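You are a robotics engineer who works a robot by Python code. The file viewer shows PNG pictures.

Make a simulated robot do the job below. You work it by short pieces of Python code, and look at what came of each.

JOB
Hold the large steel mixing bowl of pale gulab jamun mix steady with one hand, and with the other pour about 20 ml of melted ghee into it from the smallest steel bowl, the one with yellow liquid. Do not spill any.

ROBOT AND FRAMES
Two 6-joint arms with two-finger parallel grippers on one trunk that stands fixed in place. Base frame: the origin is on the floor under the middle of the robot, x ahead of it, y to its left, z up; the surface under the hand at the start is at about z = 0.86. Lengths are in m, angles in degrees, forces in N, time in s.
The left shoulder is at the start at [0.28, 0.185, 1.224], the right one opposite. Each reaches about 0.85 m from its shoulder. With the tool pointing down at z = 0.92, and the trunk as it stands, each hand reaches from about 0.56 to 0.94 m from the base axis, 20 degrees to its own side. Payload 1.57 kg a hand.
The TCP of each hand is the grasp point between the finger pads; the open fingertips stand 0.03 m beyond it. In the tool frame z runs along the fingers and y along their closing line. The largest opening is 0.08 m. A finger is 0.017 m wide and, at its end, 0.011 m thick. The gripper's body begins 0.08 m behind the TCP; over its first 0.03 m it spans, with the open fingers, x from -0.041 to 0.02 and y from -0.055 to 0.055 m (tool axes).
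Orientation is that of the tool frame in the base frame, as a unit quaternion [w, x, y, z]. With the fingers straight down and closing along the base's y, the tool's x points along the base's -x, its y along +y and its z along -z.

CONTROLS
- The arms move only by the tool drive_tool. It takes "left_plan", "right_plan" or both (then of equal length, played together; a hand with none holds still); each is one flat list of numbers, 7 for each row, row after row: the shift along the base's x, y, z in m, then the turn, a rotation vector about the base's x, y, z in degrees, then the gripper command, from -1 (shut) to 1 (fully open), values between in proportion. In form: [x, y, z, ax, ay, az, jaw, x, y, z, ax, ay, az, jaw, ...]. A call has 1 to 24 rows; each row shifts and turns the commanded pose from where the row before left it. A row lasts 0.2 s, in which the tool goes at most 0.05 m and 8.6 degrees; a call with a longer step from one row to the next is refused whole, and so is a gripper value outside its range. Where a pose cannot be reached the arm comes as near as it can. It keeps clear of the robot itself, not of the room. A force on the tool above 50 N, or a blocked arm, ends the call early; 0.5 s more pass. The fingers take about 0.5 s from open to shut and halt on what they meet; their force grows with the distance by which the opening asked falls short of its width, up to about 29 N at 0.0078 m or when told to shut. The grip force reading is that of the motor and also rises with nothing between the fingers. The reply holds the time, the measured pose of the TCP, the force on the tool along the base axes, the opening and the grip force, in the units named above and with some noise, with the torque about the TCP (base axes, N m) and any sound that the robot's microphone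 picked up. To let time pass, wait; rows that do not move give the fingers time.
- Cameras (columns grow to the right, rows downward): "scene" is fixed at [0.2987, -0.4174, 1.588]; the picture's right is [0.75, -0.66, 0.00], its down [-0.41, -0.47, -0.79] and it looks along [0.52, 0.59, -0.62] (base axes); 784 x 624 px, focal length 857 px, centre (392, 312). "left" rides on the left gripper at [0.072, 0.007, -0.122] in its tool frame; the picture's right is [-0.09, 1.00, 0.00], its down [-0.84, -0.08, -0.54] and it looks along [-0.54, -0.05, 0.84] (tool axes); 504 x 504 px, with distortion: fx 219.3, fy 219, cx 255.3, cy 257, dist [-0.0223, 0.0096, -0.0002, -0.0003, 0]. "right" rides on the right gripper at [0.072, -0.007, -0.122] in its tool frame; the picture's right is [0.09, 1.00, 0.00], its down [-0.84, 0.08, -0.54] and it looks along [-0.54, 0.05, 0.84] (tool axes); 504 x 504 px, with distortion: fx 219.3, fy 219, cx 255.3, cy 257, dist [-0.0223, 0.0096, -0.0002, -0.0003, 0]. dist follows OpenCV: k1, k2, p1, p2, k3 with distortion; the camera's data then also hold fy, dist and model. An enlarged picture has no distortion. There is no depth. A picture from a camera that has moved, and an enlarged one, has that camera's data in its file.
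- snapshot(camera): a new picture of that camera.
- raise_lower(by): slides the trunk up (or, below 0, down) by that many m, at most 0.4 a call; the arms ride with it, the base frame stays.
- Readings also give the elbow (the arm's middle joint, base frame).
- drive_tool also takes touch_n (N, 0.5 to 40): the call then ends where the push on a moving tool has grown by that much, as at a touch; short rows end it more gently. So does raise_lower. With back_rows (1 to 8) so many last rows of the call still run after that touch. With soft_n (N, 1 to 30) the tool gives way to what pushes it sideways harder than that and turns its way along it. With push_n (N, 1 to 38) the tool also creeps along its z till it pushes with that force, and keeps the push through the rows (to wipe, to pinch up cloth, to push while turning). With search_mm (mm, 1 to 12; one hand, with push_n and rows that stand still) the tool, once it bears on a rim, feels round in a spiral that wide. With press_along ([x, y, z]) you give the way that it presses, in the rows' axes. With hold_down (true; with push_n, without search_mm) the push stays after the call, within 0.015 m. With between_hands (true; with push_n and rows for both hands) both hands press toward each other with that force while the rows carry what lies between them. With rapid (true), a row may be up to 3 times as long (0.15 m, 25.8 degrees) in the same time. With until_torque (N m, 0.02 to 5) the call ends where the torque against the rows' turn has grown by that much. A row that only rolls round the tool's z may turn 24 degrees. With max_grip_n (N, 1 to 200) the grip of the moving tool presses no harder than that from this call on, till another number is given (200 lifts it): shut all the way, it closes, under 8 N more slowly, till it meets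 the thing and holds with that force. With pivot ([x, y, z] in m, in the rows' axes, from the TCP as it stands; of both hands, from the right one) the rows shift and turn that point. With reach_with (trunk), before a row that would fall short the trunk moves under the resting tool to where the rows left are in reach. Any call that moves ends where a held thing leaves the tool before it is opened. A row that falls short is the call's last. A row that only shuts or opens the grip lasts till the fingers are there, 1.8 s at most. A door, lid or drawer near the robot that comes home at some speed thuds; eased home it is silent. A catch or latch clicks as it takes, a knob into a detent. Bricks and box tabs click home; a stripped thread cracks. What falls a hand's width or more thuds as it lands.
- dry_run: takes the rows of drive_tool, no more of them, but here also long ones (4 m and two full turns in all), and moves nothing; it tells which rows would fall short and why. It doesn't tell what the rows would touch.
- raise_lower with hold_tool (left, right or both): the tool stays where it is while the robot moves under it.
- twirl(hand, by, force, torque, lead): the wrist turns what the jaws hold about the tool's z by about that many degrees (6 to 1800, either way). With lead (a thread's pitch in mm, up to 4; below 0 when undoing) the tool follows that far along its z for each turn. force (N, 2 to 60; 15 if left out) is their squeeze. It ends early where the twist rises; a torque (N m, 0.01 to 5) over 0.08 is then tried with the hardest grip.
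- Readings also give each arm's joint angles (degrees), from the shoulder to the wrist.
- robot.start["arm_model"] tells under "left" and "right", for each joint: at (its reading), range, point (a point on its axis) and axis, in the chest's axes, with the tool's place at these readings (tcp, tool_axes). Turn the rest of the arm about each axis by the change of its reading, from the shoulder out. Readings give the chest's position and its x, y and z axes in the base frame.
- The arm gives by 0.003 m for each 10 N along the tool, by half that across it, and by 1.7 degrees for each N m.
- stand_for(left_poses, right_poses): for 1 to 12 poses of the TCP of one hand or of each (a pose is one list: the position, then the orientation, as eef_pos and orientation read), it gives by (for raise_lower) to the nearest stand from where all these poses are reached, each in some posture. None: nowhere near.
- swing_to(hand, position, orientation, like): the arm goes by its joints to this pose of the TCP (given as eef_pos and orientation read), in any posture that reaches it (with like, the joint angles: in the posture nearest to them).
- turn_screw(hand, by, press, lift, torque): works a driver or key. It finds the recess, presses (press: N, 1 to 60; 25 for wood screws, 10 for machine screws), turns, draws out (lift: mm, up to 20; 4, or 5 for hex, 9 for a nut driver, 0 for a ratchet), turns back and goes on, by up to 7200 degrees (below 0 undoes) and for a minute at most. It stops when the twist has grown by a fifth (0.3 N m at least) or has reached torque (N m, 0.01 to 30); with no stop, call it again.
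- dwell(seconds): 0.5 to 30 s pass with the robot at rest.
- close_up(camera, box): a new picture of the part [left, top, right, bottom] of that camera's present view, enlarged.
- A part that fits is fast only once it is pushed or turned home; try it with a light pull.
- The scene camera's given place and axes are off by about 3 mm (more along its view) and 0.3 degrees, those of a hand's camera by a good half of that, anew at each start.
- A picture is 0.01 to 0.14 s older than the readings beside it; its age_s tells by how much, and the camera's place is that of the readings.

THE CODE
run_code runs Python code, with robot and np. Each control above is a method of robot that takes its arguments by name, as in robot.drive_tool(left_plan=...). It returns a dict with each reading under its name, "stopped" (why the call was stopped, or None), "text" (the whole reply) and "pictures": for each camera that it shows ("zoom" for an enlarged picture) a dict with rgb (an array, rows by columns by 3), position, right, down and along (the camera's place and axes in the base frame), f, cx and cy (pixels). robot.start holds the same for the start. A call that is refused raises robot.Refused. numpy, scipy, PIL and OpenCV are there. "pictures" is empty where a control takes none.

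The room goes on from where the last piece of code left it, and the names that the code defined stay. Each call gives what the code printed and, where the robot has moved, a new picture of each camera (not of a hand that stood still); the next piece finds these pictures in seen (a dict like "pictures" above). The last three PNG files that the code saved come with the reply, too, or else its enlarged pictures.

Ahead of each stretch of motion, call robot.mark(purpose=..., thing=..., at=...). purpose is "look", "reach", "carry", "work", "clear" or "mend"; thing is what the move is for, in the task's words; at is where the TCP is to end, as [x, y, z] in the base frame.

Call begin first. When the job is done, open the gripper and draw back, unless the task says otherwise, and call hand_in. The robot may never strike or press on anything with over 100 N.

Request:
begin()

```text
The code runs in /workdir/runs/start0.
time: 0.0
left_eef_pos: [0.5508, 0.2594, 1.2647]
left_orientation: [0.0, 0.0, 1.0, -0.001]
left_ft_force: [-0.1, 0.2, -1.1]
left_moment: [0.0, 0.02, -0.01]
left_gripper_width: 0.0802
left_gripper_force: 0.1
left_joint angles: [15.4, -7.1, 0.0, 116.6, 0.0, 70.5, -15.4]
left_elbow: [0.2753, 0.1821, 1.5539]
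right_eef_pos: [0.6043, -0.1952, 1.2662]
right_orientation: [0.0, 0.0, 1.0, 0.0]
right_ft_force: [1.5, 0.3, 1.3]
right_moment: [0.0, 0.03, -0.04]
right_gripper_width: 0.0801
right_gripper_force: 0.0
right_joint angles: [1.8, 0.1, 0.0, 108.9, 0.0, 70.9, -1.8]
right_elbow: [0.3147, -0.1859, 1.5527]
trunk travel left (down, up): [-0.819, 0.171]
chest position: [0.2807, -0.0005, 1.2243]
chest axes: [[1.0, -0.0002, -0.0001], [0.0002, 1.0, 0.0], [0.0001, 0.0, 1.0]]
at 0 s; pictures: scene, right, left
```

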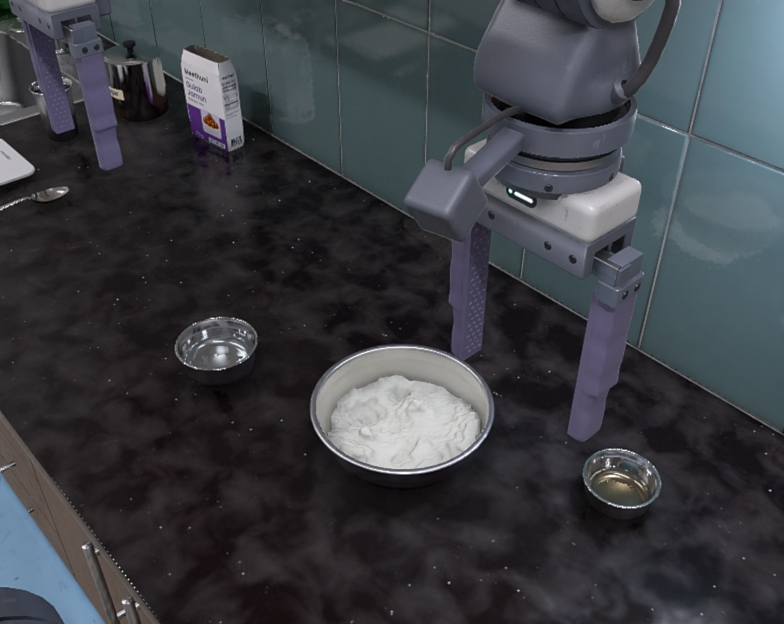

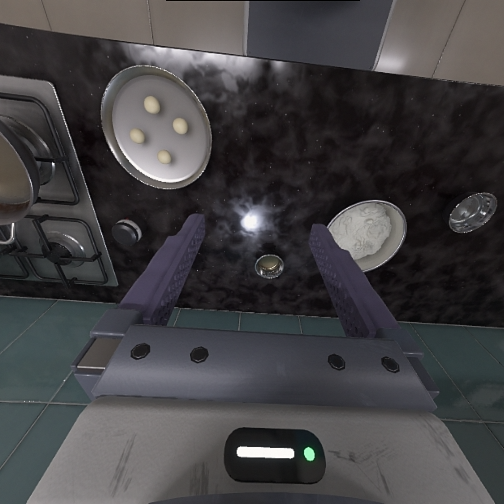

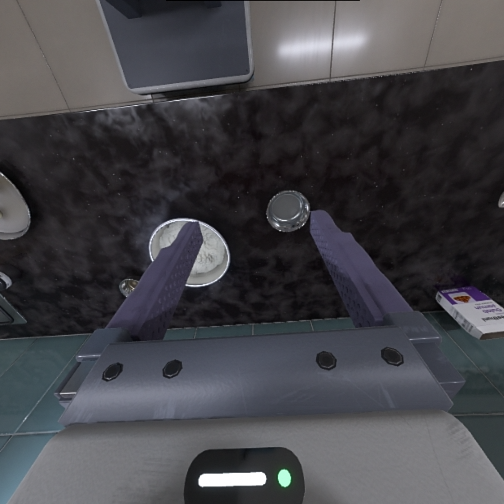

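```python
from PIL import Image
print(robot.start.keys())
print(robot.start['arm_model'])
for k,p in robot.start['pictures'].items():
    print(k,{a:b for a,b in p.items() if a!='rgb'})
z1=robot.close_up(camera='scene',box=[560,425,685,535])['pictures']['zoom']
z2=robot.close_up(camera='scene',box=[295,325,515,505])['pictures']['zoom']
z3=robot.close_up(camera='right',box=[228,225,312,309])['pictures']['zoom']
for i,z in enumerate((z1,z2,z3)):
    print({a:b for a,b in z.items() if a!='rgb'}, z['rgb'].shape)
    Image.fromarray(z['rgb']).save(f'z{i+1}.png')
```

```text
dict_keys(['stopped', 'text', 'time', 'left_eef_pos', 'left_orientation', 'left_ft_force', 'left_moment', 'left_gripper_width', 'left_gripper_force', 'left_joint angles', 'left_elbow', 'right_eef_pos', 'right_orientation', 'right_ft_force', 'right_moment', 'right_gripper_width', 'right_gripper_force', 'right_joint angles', 'right_elbow', 'trunk travel left (down, up)', 'chest position', 'chest axes', 'pictures', 'arm_model'])
{'left': {'at': [15.41, -7.11, 0.0, 116.58, -0.01, 70.54, -15.42], 'range': [[-112.0, 112.0], [-18.0, 155.0], [0.0, 0.0], [2.0, 147.0], [-164.0, 164.0], [-115.0, 115.0], [-172.0, 172.0]], 'point': [[-0.0001, 0.185, -0.0999], [-0.0001, 0.185, 0.0001], [-0.0119, 0.1818, 0.0979], [-0.0054, 0.1835, 0.3306], [0.0908, 0.2101, 0.333], [0.2709, 0.2597, 0.2669], [0.2709, 0.2597, 0.1969]], 'axis': [[-0.0001, 0.0, 1.0], [-0.2658, 0.964, 0.0], [0.0, 0.0, 0.0], [-0.2658, 0.964, 0.0], [-0.9089, -0.2506, 0.3333], [-0.2657, 0.964, 0.0001], [0.0001, 0.0, 1.0]], 'slides': [False, False, False, False, False, False, False], 'tcp': [0.2709, 0.2597, 0.0419], 'tool_axes': [[-1.0, 0.0002, 0.0001], [0.0002, 1.0, 0.0], [-0.0001, 0.0, -1.0]]}, 'right': {'at': [1.81, 0.12, 0.0, 108.95, 0.0, 70.94, -1.79], 'range':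 [[-112.0, 112.0], [-18.0, 155.0], [0.0, 0.0], [2.0, 147.0], [-164.0, 164.0], [-115.0, 115.0], [-172.0, 172.0]], 'point': [[-0.0001, -0.185, -0.0999], [-0.0001, -0.185, 0.0001], [0.0001, -0.185, 0.0987], [0.0361, -0.1862, 0.3286], [0.1357, -0.1893, 0.3317], [0.3229, -0.1952, 0.267], [0.3229, -0.1952, 0.197]], 'axis': [[0.0001, 0.0, -1.0], [0.0316, 0.9995, 0.0], [0.0, 0.0, 0.0], [0.0316, 0.9995, 0.0], [0.9447, -0.0298, -0.3267], [0.0315, 0.9995, 0.0], [-0.0002, 0.0, -1.0]], 'slides': [False, False, False, False, False, False, False], 'tcp': [0.3229, -0.1952, 0.042], 'tool_axes': [[-1.0, 0.0002, 0.0002], [0.0002, 1.0, 0.0], [-0.0002, 0.0, -1.0]]}}
scene {'position': array([ 0.2987, -0.4174,  1.588 ]), 'right': array([ 0.751 , -0.6603,  0.    ]), 'down': array([-0.4089, -0.465 , -0.7852]), 'along': array([ 0.5185,  0.5897, -0.6192]), 'f': 857.2, 'cx': 392.0, 'cy': 312.0, 'age_s': 0.117}
right {'position': array([ 0.5315, -0.2022,  1.3894]), 'right': array([-9.150e-02,  9.958e-01, -6.000e-04]), 'down': array([0.8368, 0.0773, 0.542 ]), 'along': array([ 0.5398,  0.0491, -0.8404]), 'f': 219.3, 'cx': 255.3, 'cy': 257.0, 'fy': 219.0, 'dist': array([-0.0223,  0.0096, -0.0002, -0.0003,  0.    ]), 'model': 'radial', 'age_s': 0.022}
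left {'position': array([0.481 , 0.2659, 1.388 ]), 'right': array([ 9.340e-02,  9.956e-01, -1.000e-04]), 'down': array([ 0.8367, -0.0784,  0.542 ]), 'along': array([ 0.5396, -0.0507, -0.8404]), 'f': 219.3, 'cx': 255.3, 'cy': 257.0, 'fy': 219.0, 'dist': array([-0.0223,  0.0096, -0.0002, -0.0003,  0.    ]), 'model': 'radial', 'age_s': 0.025}
{'position': array([ 0.2987, -0.4174,  1.588 ]), 'right': array([ 0.751 , -0.6603,  0.    ]), 'down': array([-0.4089, -0.465 , -0.7852]), 'along': array([ 0.5185,  0.5897, -0.6192]), 'f': 4862.7, 'cx': -915.6, 'cy': -641.0, 'age_s': 0.117} (624, 784, 3)
{'position': array([ 0.2987, -0.4174,  1.588 ]), 'right': array([ 0.751 , -0.6603,  0.    ]), 'down': array([-0.4089, -0.465 , -0.7852]), 'along': array([ 0.5185,  0.5897, -0.6192]), 'f': 2971.7, 'cx': 346.9, 'cy': -45.1, 'age_s': 0.117} (624, 784, 3)
{'position': array([ 0.5315, -0.2022,  1.3894]), 'right': array([-9.150e-02,  9.958e-01, -6.000e-04]), 'down': array([0.8368, 0.0773, 0.542 ]), 'along': array([ 0.5398,  0.0491, -0.8404]), 'f': 1310.5, 'cx': 163.6, 'cy': 191.7, 'age_s': 0.022} (504, 504, 3)
at 0 s; pictures: z1.png, z2.png, z3.png
```

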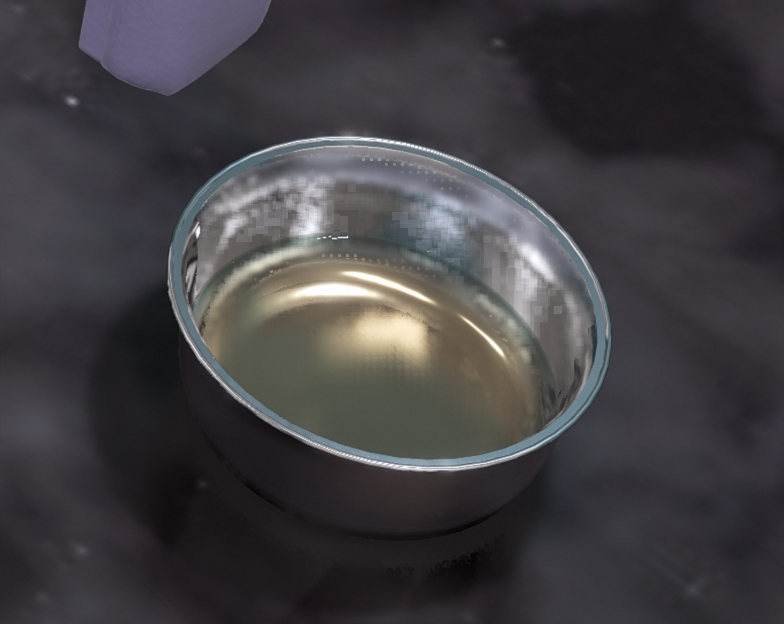

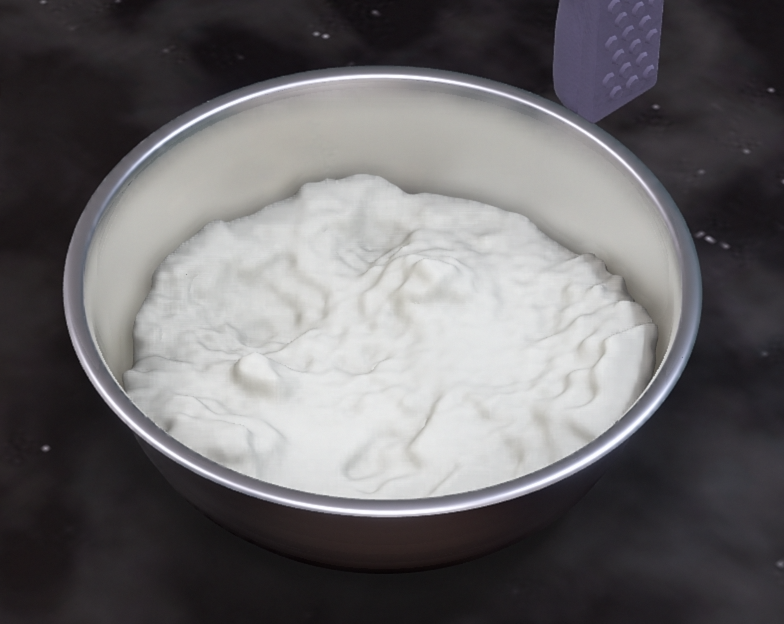

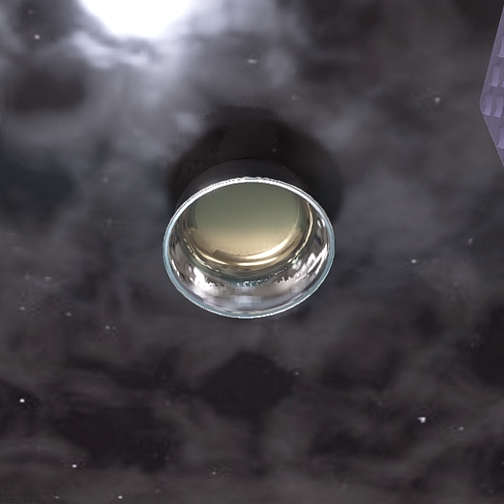

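```python
z4=robot.close_up(camera='right',box=[315,185,420,290])['pictures']['zoom']
z5=robot.close_up(camera='left',box=[112,195,242,325])['pictures']['zoom']
z6=robot.close_up(camera='scene',box=[160,300,275,400])['pictures']['zoom']
for i,z in zip((4,5,6),(z4,z5,z6)):
    print({a:b for a,b in z.items() if a!='rgb'}, z['rgb'].shape)
    Image.fromarray(z['rgb']).save(f'z{i}.png')
```

```text
{'position': array([ 0.5315, -0.2022,  1.3894]), 'right': array([-9.150e-02,  9.958e-01, -6.000e-04]), 'down': array([0.8368, 0.0773, 0.542 ]), 'along': array([ 0.5398,  0.0491, -0.8404]), 'f': 1034.9, 'cx': -282.4, 'cy': 345.1, 'age_s': 0.022} (504, 504, 3)
{'position': array([0.481 , 0.2659, 1.388 ]), 'right': array([ 9.340e-02,  9.956e-01, -1.000e-04]), 'down': array([ 0.8367, -0.0784,  0.542 ]), 'along': array([ 0.5396, -0.0507, -0.8404]), 'f': 841.6, 'cx': 554.9, 'cy': 240.2, 'age_s': 0.025} (504, 504, 3)
{'position': array([ 0.2987, -0.4174,  1.588 ]), 'right': array([ 0.751 , -0.6603,  0.    ]), 'down': array([-0.4089, -0.465 , -0.7852]), 'along': array([ 0.5185,  0.5897, -0.6192]), 'f': 5349.0, 'cx': 1480.9, 'cy': 74.9, 'age_s': 0.117} (624, 784, 3)
at 0 s; pictures: z4.png, z5.png, z6.png
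```

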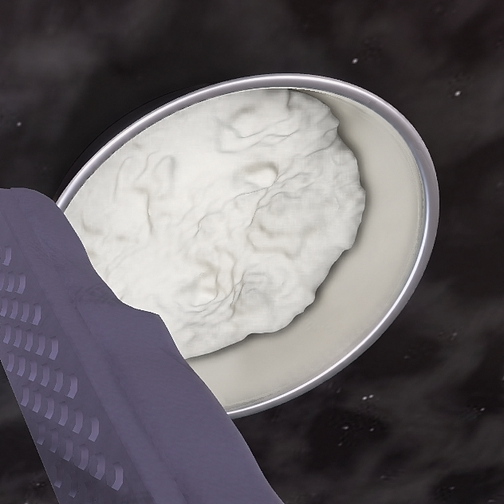

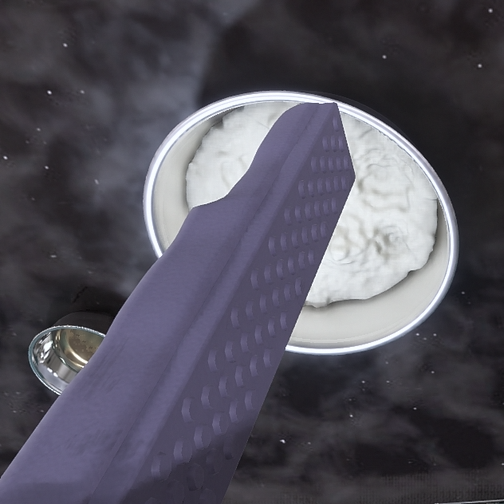

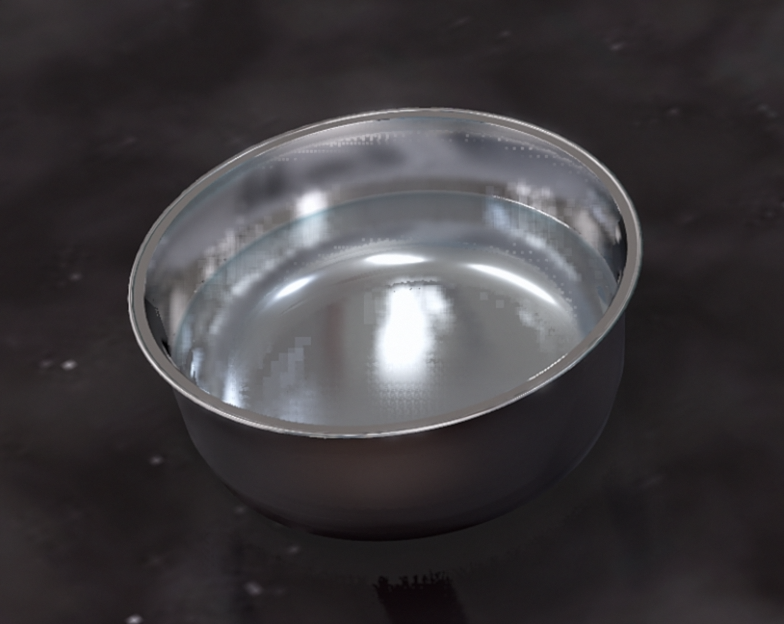

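```python
from scipy.optimize import least_squares
import cv2
def ray(p,u,v):
    d=p['along']+p['right']*(u-p['cx'])/p['f']+p['down']*(v-p['cy'])/p.get('fy',p['f'])
    return d/np.linalg.norm(d)
def hit(p,u,v,z):
    d=ray(p,u,v); t=(z-p['position'][2])/d[2]; return p['position']+t*d
def proj(p,P):
    Q=np.atleast_2d(P)-p['position']; a=Q@p['along']
    x=Q@p['right']/a; y=Q@p['down']/a
    if 'dist' in p and p['dist'] is not None:
        k1,k2,p1,p2,k3=p['dist']; r2=x*x+y*y; s=1+k1*r2+k2*r2*r2
        x,y=x*s+2*p1*x*y+p2*(r2+2*x*x), y*s+p1*(r2+2*y*y)+2*p2*x*y
    return np.c_[p['cx']+p['f']*x,p['cy']+p.get('fy',p['f'])*y]
def fitcirc(obs,x0):
    def res(x):
        r=[]
        for p,pts in obs:
            for u,v in pts:
                h=hit(p,u,v,x[2]); r.append(np.hypot(h[0]-x[0],h[1]-x[1])-x[3])
        return np.array(r)
    s=least_squares(res,x0); return s.x,np.round(s.fun*1000,1)
g1=[(168,275),(182,215),(240,160),(345,136),(440,153),(540,208),(598,283),(611,340),(590,402),(520,455),(430,472),(330,455),(240,405),(185,335)]
g3=[(163,252),(180,207),(247,177),(300,189),(335,245),(315,292),(247,318),(190,299)]
g5=[(28,355),(40,333),(68,325),(100,333),(38,378),(55,393)]
print(fitcirc([(z1,g1),(z3,g3)],[.87,-.13,.9,.04]))
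print(fitcirc([(z1,g1),(z3,g3),(z5,g5)],[.87,-.13,.9,.04]))
b2=[(63,295),(90,200),(170,120),(280,77),(380,66),(500,80),(620,140),(685,220),(702,295),(680,375),(610,455),(500,503),(380,517),(260,498),(150,442),(85,370)]
b4=[(58,200),(120,133),(200,88),(290,73),(380,97),(428,150),(440,205),(425,270),(380,335),(310,390),(235,418)]
b5=[(143,205),(165,140),(215,102),(280,91),(370,115),(440,180),(459,245),(440,303),(390,341),(325,354)]
print(fitcirc([(z2,b2),(z4,b4),(z5,b5)],[.78,.1,.93,.1]))
print(fitcirc([(z4,b4),(z5,b5)],[.78,.1,.93,.1]))
```

```text
(array([ 0.86948849, -0.13090736,  0.90272904,  0.03951559]), array([ 1.2,  0.9,  0.5, -0. , -0.8, -1.2, -1.3, -1. , -0.9, -0.4,  0.6,
        1.5,  1.8,  1.3,  1.3, -0.3, -2.4, -3. , -2.1,  0.4,  2.1,  1.8]))
(array([ 0.86946066, -0.13116249,  0.90355384,  0.03925851]), array([ 1.8,  1.3,  0.5, -0.3, -1.2, -1.6, -1.5, -1.1, -0.7,  0.2,  1.4,
        2.3,  2.7,  2. ,  1.2,  0. , -1.7, -2.3, -1.7,  0.3,  1.7,  1.5,
       -1.5, -2.8, -1.7, -1.1,  0.2,  2.1]))
(array([0.75379828, 0.0784687 , 0.93057715, 0.09936376]), array([ 4.1,  3.4,  3.3,  1.5,  0.3,  0.3, -1.3, -2.3, -2.3, -1.9,  0.2,
        0.7,  1.5,  2.3,  2.8,  3.7,  1.6,  0.2, -0.6, -2.1, -3.1, -3.4,
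       -3. , -2.4, -2. ,  0. ,  0.9,  1.1, -1.1, -1.5, -2.2, -2.3, -1.5,
       -0.1,  1.2,  1.5,  2.5]))
(array([0.75682892, 0.07690829, 0.92909112, 0.09976912]), array([-0.3, -0.3,  0.2, -0.2, -0.1, -0.1,  0.2,  0.1, -0.5,  0.1, -0.5,
        0.7, -0.2,  0.2, -0.1, -0.1,  0. ,  0.4,  0.5, -0.3,  0.2]))
at 0 s; pictures: none, as the robot has not moved
```

```python
print(fitcirc([(z3,g3),(z5,g5)],[.87,-.13,.9,.04]))
def fitz(p,pts,z):
    H=np.array([hit(p,u,v,z) for u,v in pts])
    s=least_squares(lambda x:np.hypot(H[:,0]-x[0],H[:,1]-x[1])-x[2],[*H[:,:2].mean(0),.04]); return np.round(s.x,4),np.round(np.abs(s.fun).max()*1000,2)
for z in (0.89,0.895,0.9,0.905):
    print(z,fitz(z1,g1,z),fitz(z3,g3,z),fitz(z5,g5,z))
for z in (0.925,0.93,0.935):
    print(z,fitz(z2,b2,z),fitz(z4,b4,z),fitz(z5,b5,z))
w6=[(128,300),(160,220),(270,140),(420,107),(540,125),(620,185),(643,250),(620,315),(520,395),(350,439),(230,418),(150,360)]
print(fitz(z6,w6,0.905))
sc=robot.start['pictures']['scene']
for uv in [(784,436),(640,352),(525,282),(340,177),(270,137)]:
    print('wall',hit(sc,*uv,0.86))
for uv in [(0,410),(160,620)]:
    print('edge',hit(sc,*uv,0.86))
```

```text
(array([ 0.8724531 , -0.13196276,  0.90228888,  0.03926924]), array([ 0. ,  0.3,  0.3,  0.1, -0.3,  0.1, -0.2, -0.7, -0.5, -0.9,  0.3,
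        0.3,  0.1,  1.1]))
0.89 (array([ 0.8788, -0.125 ,  0.0404]), np.float64(0.38)) (array([ 0.8807, -0.1302,  0.0402]), np.float64(0.44)) (array([ 0.8837, -0.141 ,  0.0412]), np.float64(0.55))
0.895 (array([ 0.8746, -0.1271,  0.0401]), np.float64(0.38)) (array([ 0.8772, -0.131 ,  0.0398]), np.float64(0.44)) (array([ 0.8797, -0.1369,  0.0408]), np.float64(0.55))
0.9 (array([ 0.8705, -0.1292,  0.0398]), np.float64(0.38)) (array([ 0.8737, -0.1317,  0.0394]), np.float64(0.43)) (array([ 0.8756, -0.1328,  0.0404]), np.float64(0.54))
0.905 (array([ 0.8663, -0.1313,  0.0395]), np.float64(0.37)) (array([ 0.8703, -0.1324,  0.039 ]), np.float64(0.43)) (array([ 0.8716, -0.1288,  0.04  ]), np.float64(0.54))
0.925 (array([0.7552, 0.0844, 0.1012]), np.float64(0.84)) (array([0.7587, 0.0795, 0.1004]), np.float64(0.36)) (array([0.7594, 0.0751, 0.1008]), np.float64(0.51))
0.93 (array([0.7518, 0.0806, 0.1004]), np.float64(0.84)) (array([0.7562, 0.0765, 0.0994]), np.float64(0.35)) (array([0.7564, 0.0772, 0.0997]), np.float64(0.51))
0.935 (array([0.7483, 0.0768, 0.0997]), np.float64(0.83)) (array([0.7538, 0.0735, 0.0983]), np.float64(0.35)) (array([0.7534, 0.0793, 0.0986]), np.float64(0.5))
(array([0.6683, 0.3297, 0.05  ]), np.float64(0.63))
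wall [ 1.09624243 -0.19836219  0.86      ]
wall [1.09424944e+00 1.04376753e-03 8.60000000e-01]
wall [1.0975821  0.20209185 0.86      ]
wall [1.08810951 0.61536456 0.86      ]
wall [1.0841183  0.81778751 0.86      ]
edge [0.43046232 0.44360407 0.86      ]
edge [0.43465235 0.0682919  0.86      ]
at 0 s; pictures: none, as the robot has not moved
```

```python
def circ(c,r,n=200,R=np.eye(3)):
    t=np.linspace(0,2*np.pi,n); return np.array(c)+(np.c_[r*np.cos(t),r*np.sin(t),0*t])@R.T
def gam(im,g): return (255*(im/255.)**g).astype(np.uint8)
def avg(cam,box,n=6):
    ps=[robot.close_up(camera=cam,box=box)['pictures']['zoom'] for _ in range(n)]
    p=dict(ps[0]); p['rgb']=np.mean([q['rgb'] for q in ps],0).astype(np.uint8); return p
def big(im,s=2): return cv2.resize(im,None,fx=s,fy=s,interpolation=cv2.INTER_CUBIC)
Image.fromarray(big(gam(z1['rgb'],0.5)[100:600,130:650])).save('a.png')
Image.fromarray(gam(z2['rgb'],0.5)).save('b.png')
Image.fromarray(big(gam(z3['rgb'],0.6)[130:340,145:355],4)).save('c.png')
```

```text
at 0 s; pictures: a.png, b.png, c.png
```

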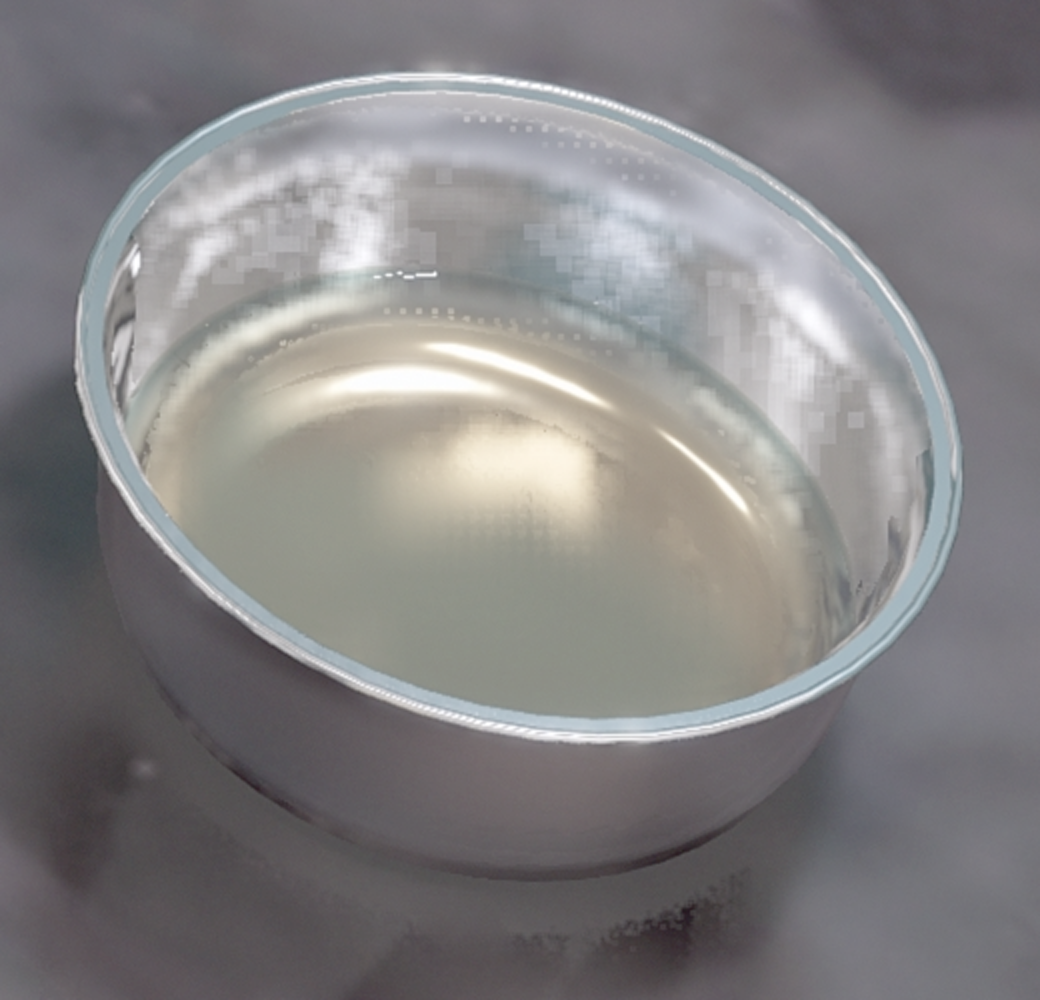

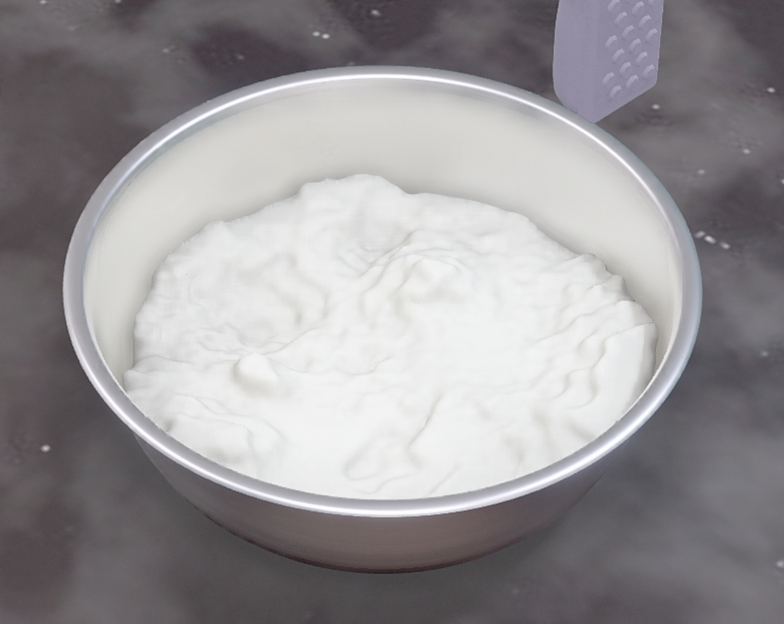

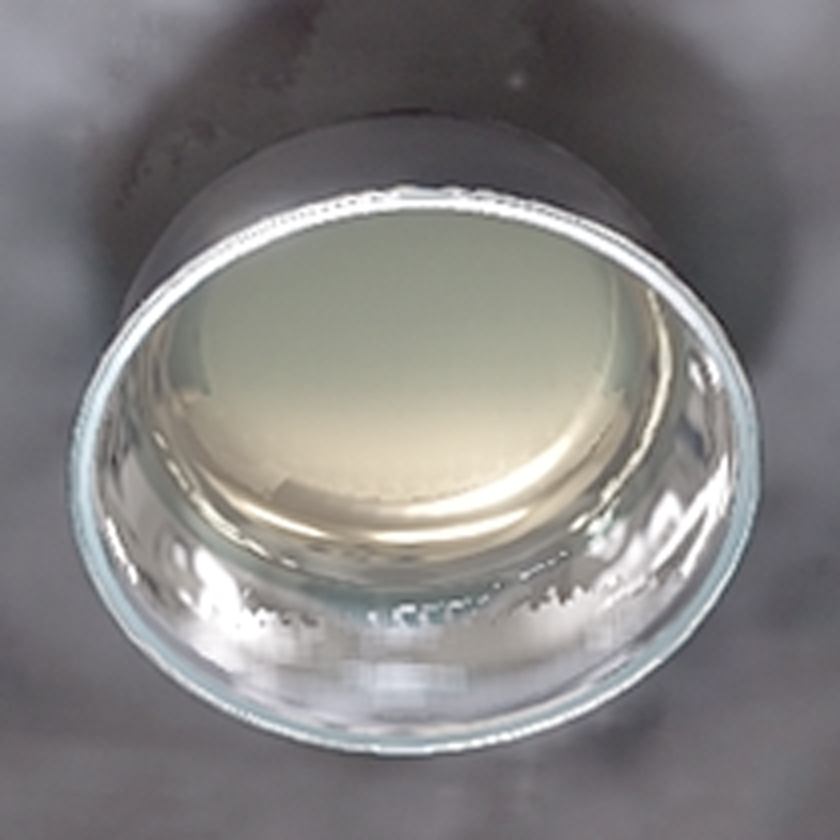

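```python
cv=lambda L:[(130+u/2,100+v/2) for u,v in L]
o=cv([(76,350),(85,280),(120,200),(200,127),(300,86),(420,72),(560,85),(700,130),(820,210),(910,315),(955,420),(963,490),(945,580),(890,655),(800,712),(700,738),(600,744),(480,732),(360,693),(250,630),(160,550),(100,455)])
ii=cv([(105,340),(125,250),(200,160),(300,109),(420,91),(560,104),(700,152),(810,235),(890,330),(932,440),(925,540),(880,620),(800,675),(700,708),(600,717),(480,705),(360,666),(250,597),(160,500),(118,410)])
lq=cv([(135,395),(170,350),(230,310),(300,285),(375,272),(435,270),(520,280),(600,305),(680,350),(750,410),(810,480),(845,550),(853,600)])
sil=cv([(98,500),(105,570),(125,635),(170,705),(240,780),(330,833),(430,868),(540,881),(640,868),(720,835),(790,775),(830,725),(850,690)])
co,_=fitz(z1,o,0.902);print(co,_); print(fitz(z1,ii,0.902),fitz(z1,ii,0.9027))
def fitlevel(p,pts,c,z0):
    s=least_squares(lambda x:[np.hypot(*(hit(p,u,v,x[0])[:2]-c[:2]))-x[1] for u,v in pts],[z0,.033]); return s.x,np.round(s.fun*1000,1)
print(fitlevel(z1,lq,co,.88))
for z in np.arange(0.9,0.855,-0.002):
    r=[np.hypot(*(hit(z1,u,v,z)[:2]-co[:2])) for u,v in sil]; print(round(z,3),round(min(r),4),np.argmin(r))
cb,_=fitz(z2,b2,0.93)
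silb=[(135,440),(160,475),(200,512),(260,548),(320,567),(380,573),(450,566),(520,540),(575,505),(610,465)]
for z in np.arange(0.925,0.85,-0.005):
    r=[np.hypot(*(hit(z2,u,v,z)[:2]-cb[:2])) for u,v in silb]; print('big',round(z,3),round(min(r),4),np.argmin(r))
print(fitz(z2,[(84,295),(108,210),(180,136),(280,96),(380,86),(500,100),(610,155),(665,225),(681,295),(660,370),(600,437),(500,483),(380,498),(260,479),(160,425),(103,360)],0.93))
print(fitlevel(z2,[(135,330),(160,265),(210,223),(290,196),(420,193),(520,214),(595,255),(655,325)],cb,.89))
```

```text
[ 0.869  -0.1301  0.04  ] 0.54
(array([ 0.8693, -0.13  ,  0.0372]), np.float64(0.49)) (array([ 0.8687, -0.1303,  0.0372]), np.float64(0.49))
(array([0.88110543, 0.03380628]), array([ 0.2,  0.2, -0. , -0.3, -0.2,  0.1,  0.4,  0.4, -0. , -0.5, -0.3,
        0.1,  0. ]))
0.9 0.0397 12
0.898 0.0389 12
0.896 0.0381 12
0.894 0.0374 12
0.892 0.0367 12
0.89 0.0362 12
0.888 0.0357 12
0.886 0.0353 12
0.884 0.035 12
0.882 0.0348 11
0.88 0.0344 11
0.878 0.0338 10
0.876 0.0333 10
0.874 0.0326 3
0.872 0.0311 6
0.87 0.0294 6
0.868 0.0277 6
0.866 0.026 6
0.864 0.0244 6
0.862 0.0227 6
0.86 0.021 6
0.858 0.0193 6
0.856 0.0176 6
big 0.925 0.0999 0
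big 0.92 0.0972 0
big 0.915 0.0948 0
big 0.91 0.0925 0
big 0.905 0.0901 9
big 0.9 0.0877 9
big 0.895 0.0855 9
big 0.89 0.0835 9
big 0.885 0.0817 9
big 0.88 0.0784 7
big 0.875 0.075 7
big 0.87 0.0709 5
big 0.865 0.0667 5
big 0.86 0.0625 5
big 0.855 0.0583 5
big 0.85 0.0541 5
(array([0.7509, 0.0795, 0.0929]), np.float64(2.0))
(array([0.88523854, 0.08866931]), array([-5.4,  0.5,  2.2,  0.2, -2.8, -0.3,  1.7,  3.9]))
at 0 s; pictures: none, as the robot has not moved
```

```python
def tri(obs):
    A=np.zeros((3,3));b=np.zeros(3)
    for p,u,v in obs:
        d=ray(p,u,v);M=np.eye(3)-np.outer(d,d);A+=M;b+=M@p['position']
    X=np.linalg.solve(A,b)
    return X,[np.round(proj(p,X)[0]-[u,v],1) for p,u,v in obs]
print(tri([(z4,355,61),(z5,385,57)])); print(tri([(z4,457,93),(z5,478,138)]))
def rect(p,x0,x1,y0,y1,z,res=0.0005):
    xs=np.arange(x0,x1,res);ys=np.arange(y0,y1,res);X,Y=np.meshgrid(xs,ys,indexing='ij')
    uv=proj(p,np.c_[X.ravel(),Y.ravel(),np.full(X.size,z)]).astype(np.float32)
    return cv2.remap(cv2.cvtColor(p['rgb'],cv2.COLOR_RGB2GRAY).astype(np.float32),uv[:,0].reshape(X.shape),uv[:,1].reshape(X.shape),cv2.INTER_LINEAR)
def boxfor(cam,P,m=5):
    uv=proj(cam,P); return [int(uv[:,0].min()-m),int(uv[:,1].min()-m),int(uv[:,0].max()+m),int(uv[:,1].max()+m)]
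P0=robot.start['pictures']
reg=(0.62,0.74,-0.2,-0.05)
C=np.array([[x,y,.86] for x in reg[:2] for y in reg[2:]])
pr=robot.close_up(camera='right',box=boxfor(P0['right'],C))['pictures']['zoom']
pl=robot.close_up(camera='left',box=boxfor(P0['left'],C))['pictures']['zoom']
def hp(a): return cv2.GaussianBlur(a,(0,0),1.5)-cv2.GaussianBlur(a,(0,0),8)
for z in np.arange(0.854,0.872,0.002):
    a=hp(rect(pr,*reg,z));b=hp(rect(pl,*reg,z)); print(round(z,3),round(np.corrcoef(a.ravel(),b.ravel())[0,1],3),cv2.phaseCorrelate(a,b))
Image.fromarray(np.hstack([pr['rgb'],pl['rgb']])).save('a.png')
```

```text
(array([0.66597346, 0.13778296, 0.86467389]), [array([-0. , -0.1]), array([0. , 0.1])])
(array([0.69309047, 0.19015234, 0.88932092]), [array([-0.3, 44.8]), array([-10.1, -33.9])])
0.854 0.038 ((0.48417194160217036, 0.13362216303572438), 0.044478854338328044)
0.856 0.054 ((1.0482706370925712, -0.5971709640948148), 0.037869165738423666)
0.858 0.08 ((-39.25412078844417, -14.476760291471663), 0.0013257989287376404)
0.86 0.111 ((-3.3105088926432984, 1.463518374759488), 0.011549458007017772)
0.862 0.16 ((-8.853220498280876, -0.5267714952591689), 0.806882107257843)
0.864 0.31 ((-1.0700049920532138, -0.38269399976590535), -0.12231328949332237)
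0.866 0.656 ((-2.180774489208545, -1.8914180829041385), 0.38063167373339335)
0.868 0.61 ((2.722927033737193, -2.3006376667445494), 0.2670588119824727)
0.87 0.287 ((-0.2982686038369593, -1.7239983071033151), -0.04112983206907908)
0.872 0.176 ((7.84867070665905, 2.9126830052809822), 0.006957691510518392)
at 0 s; pictures: a.png
```

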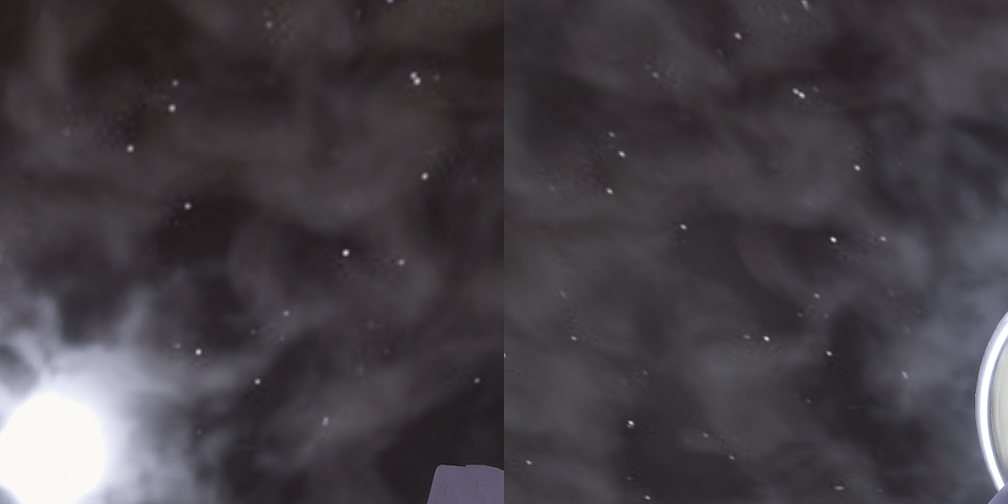

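```python
from scipy.spatial.transform import Rotation as Ro
def q2R(q): return Ro.from_quat([q[1],q[2],q[3],q[0]]).as_matrix()
def R2q(R): q=Ro.from_matrix(R).as_quat(); return [float(q[3]),*map(float,q[:3])]
def rv(v): return Ro.from_rotvec(np.radians(v)).as_matrix()
def lg(R): return np.degrees(Ro.from_matrix(R).as_rotvec())
R0=np.diag([-1.,1,-1])
jaw=lambda w:2*w/0.08-1
def rows(start,poses):
    p,R=start;out=[]
    for P,Q,j in poses:
        out+=[*(P-p),*lg(Q@R.T),j];p,R=P,Q
    return [float(x) for x in out]
ss=lambda s:s*s*(3-2*s)
def bez(p0,R0_,p1,R1,n,j0,j1,c=None):
    c=(p0+p1)/2 if c is None else c
    w=lg(R1@R0_.T);L=[]
    for i in range(1,n+1):
        s=ss(i/n);L.append(((1-s)**2*p0+2*s*(1-s)*c+s*s*p1,rv(w*s)@R0_,j0+(j1-j0)*s))
    return L
cmd={'left':(np.array([0.5514,0.2593,1.2658]),R0),'right':(np.array([0.6038,-0.1955,1.2662]),R0)}
B=np.array([0.757,0.077,0.929]);G=np.array([0.8725,-0.132,0.902])
RL=rv([-22,0,0])@R0;RR=rv([13,0,0])@R0
pL=B+[0,0.0963,0]-0.010*RL[:,2];pR=G+[0,-0.038,0]-0.015*RR[:,2]
preL=pL-0.06*RL[:,2];preR=pR-0.055*RR[:,2]
LL=bez(*cmd['left'],preL,RL,16,1,jaw(.04),preL-0.12*RL[:,2]);LR=bez(*cmd['right'],preR,RR,16,1,jaw(.03),preR-0.12*RR[:,2])
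print(pL,pR)
print(robot.dry_run(left_plan=rows(cmd['left'],LL+[(pL,RL,0)]),right_plan=rows(cmd['right'],LR+[(pR,RR,0)]))['text'])
az=np.radians(150);dv=np.array([np.cos(az),np.sin(az),0]);ax=np.cross([0,0,1],dv)
lip_rel=G+0.04*dv-pR
seqR=[(pR,RR,-1),(pR+[-.01,0.0,.09],RR,-1)]
for t in (0,15,30,45,55):
    T=rv(ax*t);seqR.append((B+[0.01,-0.01,0.03]-T@lip_rel,T@RR,-1))
print(robot.dry_run(left_plan=rows(cmd['left'],[(pL,RL,-1)]*len(seqR)),right_plan=rows(cmd['right'],seqR))['text'])
AM=robot.start['arm_model'];chest=np.array(robot.start['chest position'])
def fk(h,q):
    m=AM[h];R=np.eye(3);t=np.zeros(3)
    for i in range(7):
        a=np.array(m['axis'][i]);p=np.array(m['point'][i]);Q=rv(a*(q[i]-m['at'][i]))
        t=t+R@(p-Q@p);R=R@Q
    return chest+R@m['tcp']+t,R@np.array(m['tool_axes']).T
def ik(h,P,R,q0):
    f=lambda q:np.r_[(fk(h,q)[0]-P)*500,lg(fk(h,q)[1]@R.T),q[2]]
    s=least_squares(f,q0);return s.x,s.cost
q=np.array(AM['right']['at'])
for P,R,_ in seqR:
    q,c=ik('right',P,R,q);print(np.round(P,3),np.round(q),round(c,3))
print(np.round(ik('left',pL,RL,np.array(AM['left']['at']))[0]))
```

```text
[0.757      0.17704607 0.93827184] [ 0.8725     -0.17337427  0.91661555]
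every row is in reach
every row is in reach
[ 0.872 -0.173  0.917] [  4.  77.  -0.  45.  15.  59. -12.] 0.0
[ 0.862 -0.173  1.007] [  4.  64.  -0.  55.  15.  63. -11.] 0.0
[0.802 0.006 0.974] [-15.  59.   0.  73.  18.  46.   3.] 0.0
[0.797 0.009 0.989] [-20.  51.   0.  88.   2.  27.  17.] 0.0
[0.788 0.013 1.002] [-27.  47.  -0.  99. -47.  17.  67.] 0.0
[0.777 0.02  1.012] [-34.  46.   0. 107. -95.  27. 117.] 0.0
[0.769 0.025 1.017] [ -38.   48.    0.  110. -106.   39.  130.] 0.0
[  9.  57.   0.  90.  34.  42. -37.]
at 0 s; pictures: scene
```

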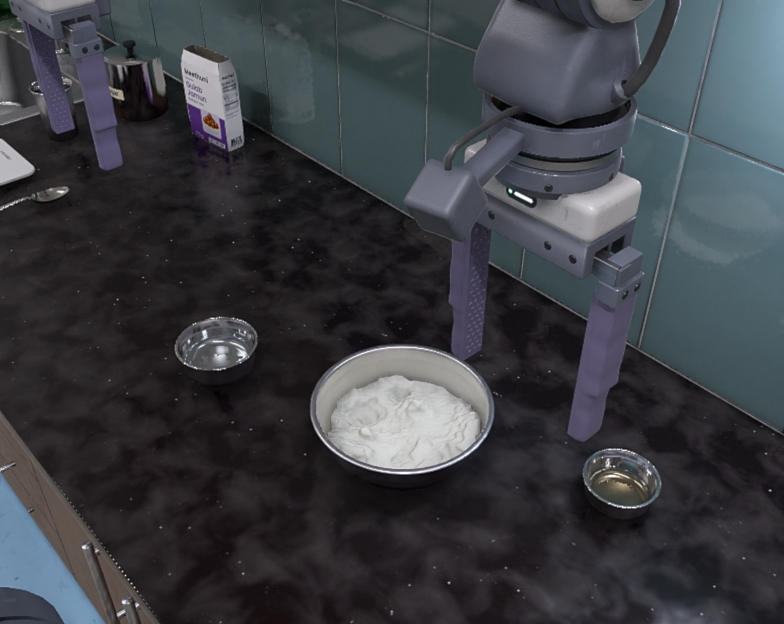

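```python
robot.mark(purpose='reach',thing='large steel mixing bowl (left hand) and smallest steel bowl of ghee (right hand)',at=[float(x) for x in preL])
r=robot.drive_tool(left_plan=rows(cmd['left'],LL),right_plan=rows(cmd['right'],LR))
cmd['left']=(preL,RL);cmd['right']=(preR,RR)
print(r['text'],preL,preR)
```

```text
time: 4.0
left_eef_pos: [0.7568, 0.2006, 0.9924]
left_orientation: [-0.001, 0.001, 0.981, -0.193]
left_ft_force: [-0.3, 0.0, 0.1]
left_moment: [0.03, 0.04, -0.01]
left_gripper_width: 0.0392
left_gripper_force: 0.1
left_joint angles: [11.8, 50.5, 0.0, 90.5, 29.9, 48.0, -33.9]
left_elbow: [0.5478, 0.2432, 1.4061]
right_eef_pos: [0.8711, -0.1857, 0.9696]
right_orientation: [-0.001, 0.002, 0.994, 0.113]
right_ft_force: [1.2, -0.3, -1.0]
right_moment: [0.0, -0.01, -0.03]
right_gripper_width: 0.0292
right_gripper_force: 0.1
right_joint angles: [4.9, 70.7, 0.0, 48.3, 14.6, 63.0, -11.7]
right_elbow: [0.6031, -0.2117, 1.2986]
left joints allow a turn about the tool's z of: [140.0, -200.0]
right joints allow a turn about the tool's z of: [180.0, -160.0]
trunk travel left (down, up): [-0.819, 0.171]
chest position: [0.2807, -0.0004, 1.2243]
chest axes: [[1.0, 0.0, -0.0001], [0.0, 1.0, 0.0], [0.0001, 0.0, 1.0]] [0.757      0.19952246 0.99390287] [ 0.8725     -0.18574657  0.9702059 ]
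at 4 s; pictures: scene, right, left
```

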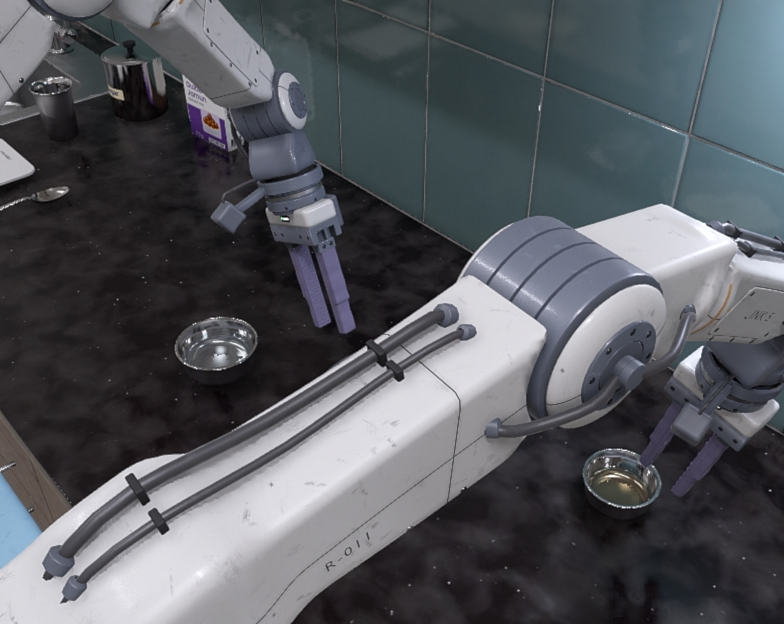

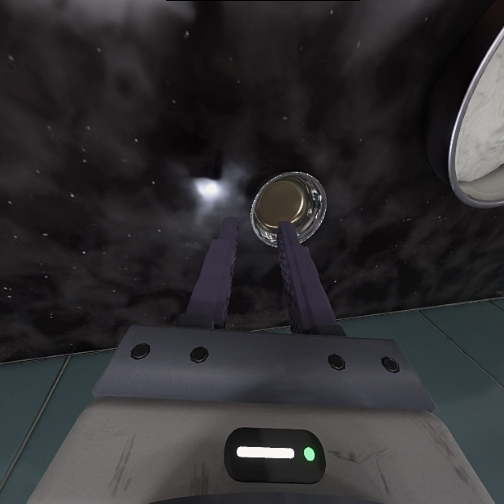

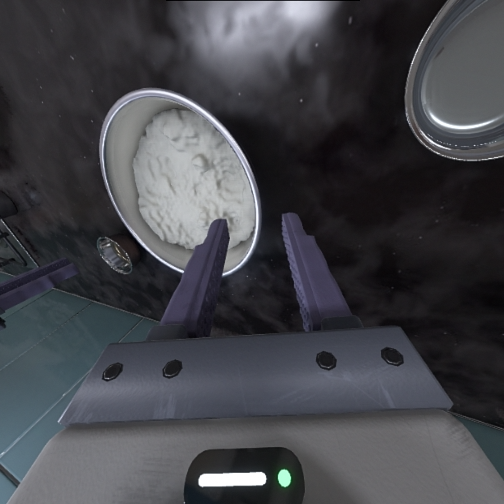

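```python
S1=dict(seen)
y1=avg('right',[245,165,333,253],3)
y2=avg('left',[85,80,285,280],3)
y3=avg('left',[80,220,150,290],3)
for n,y in zip('abc',(y1,y2,y3)): Image.fromarray(big(gam(y['rgb'],0.65))).save(n+'.png')
```

```text
at 4 s; pictures: a.png, b.png, c.png
```

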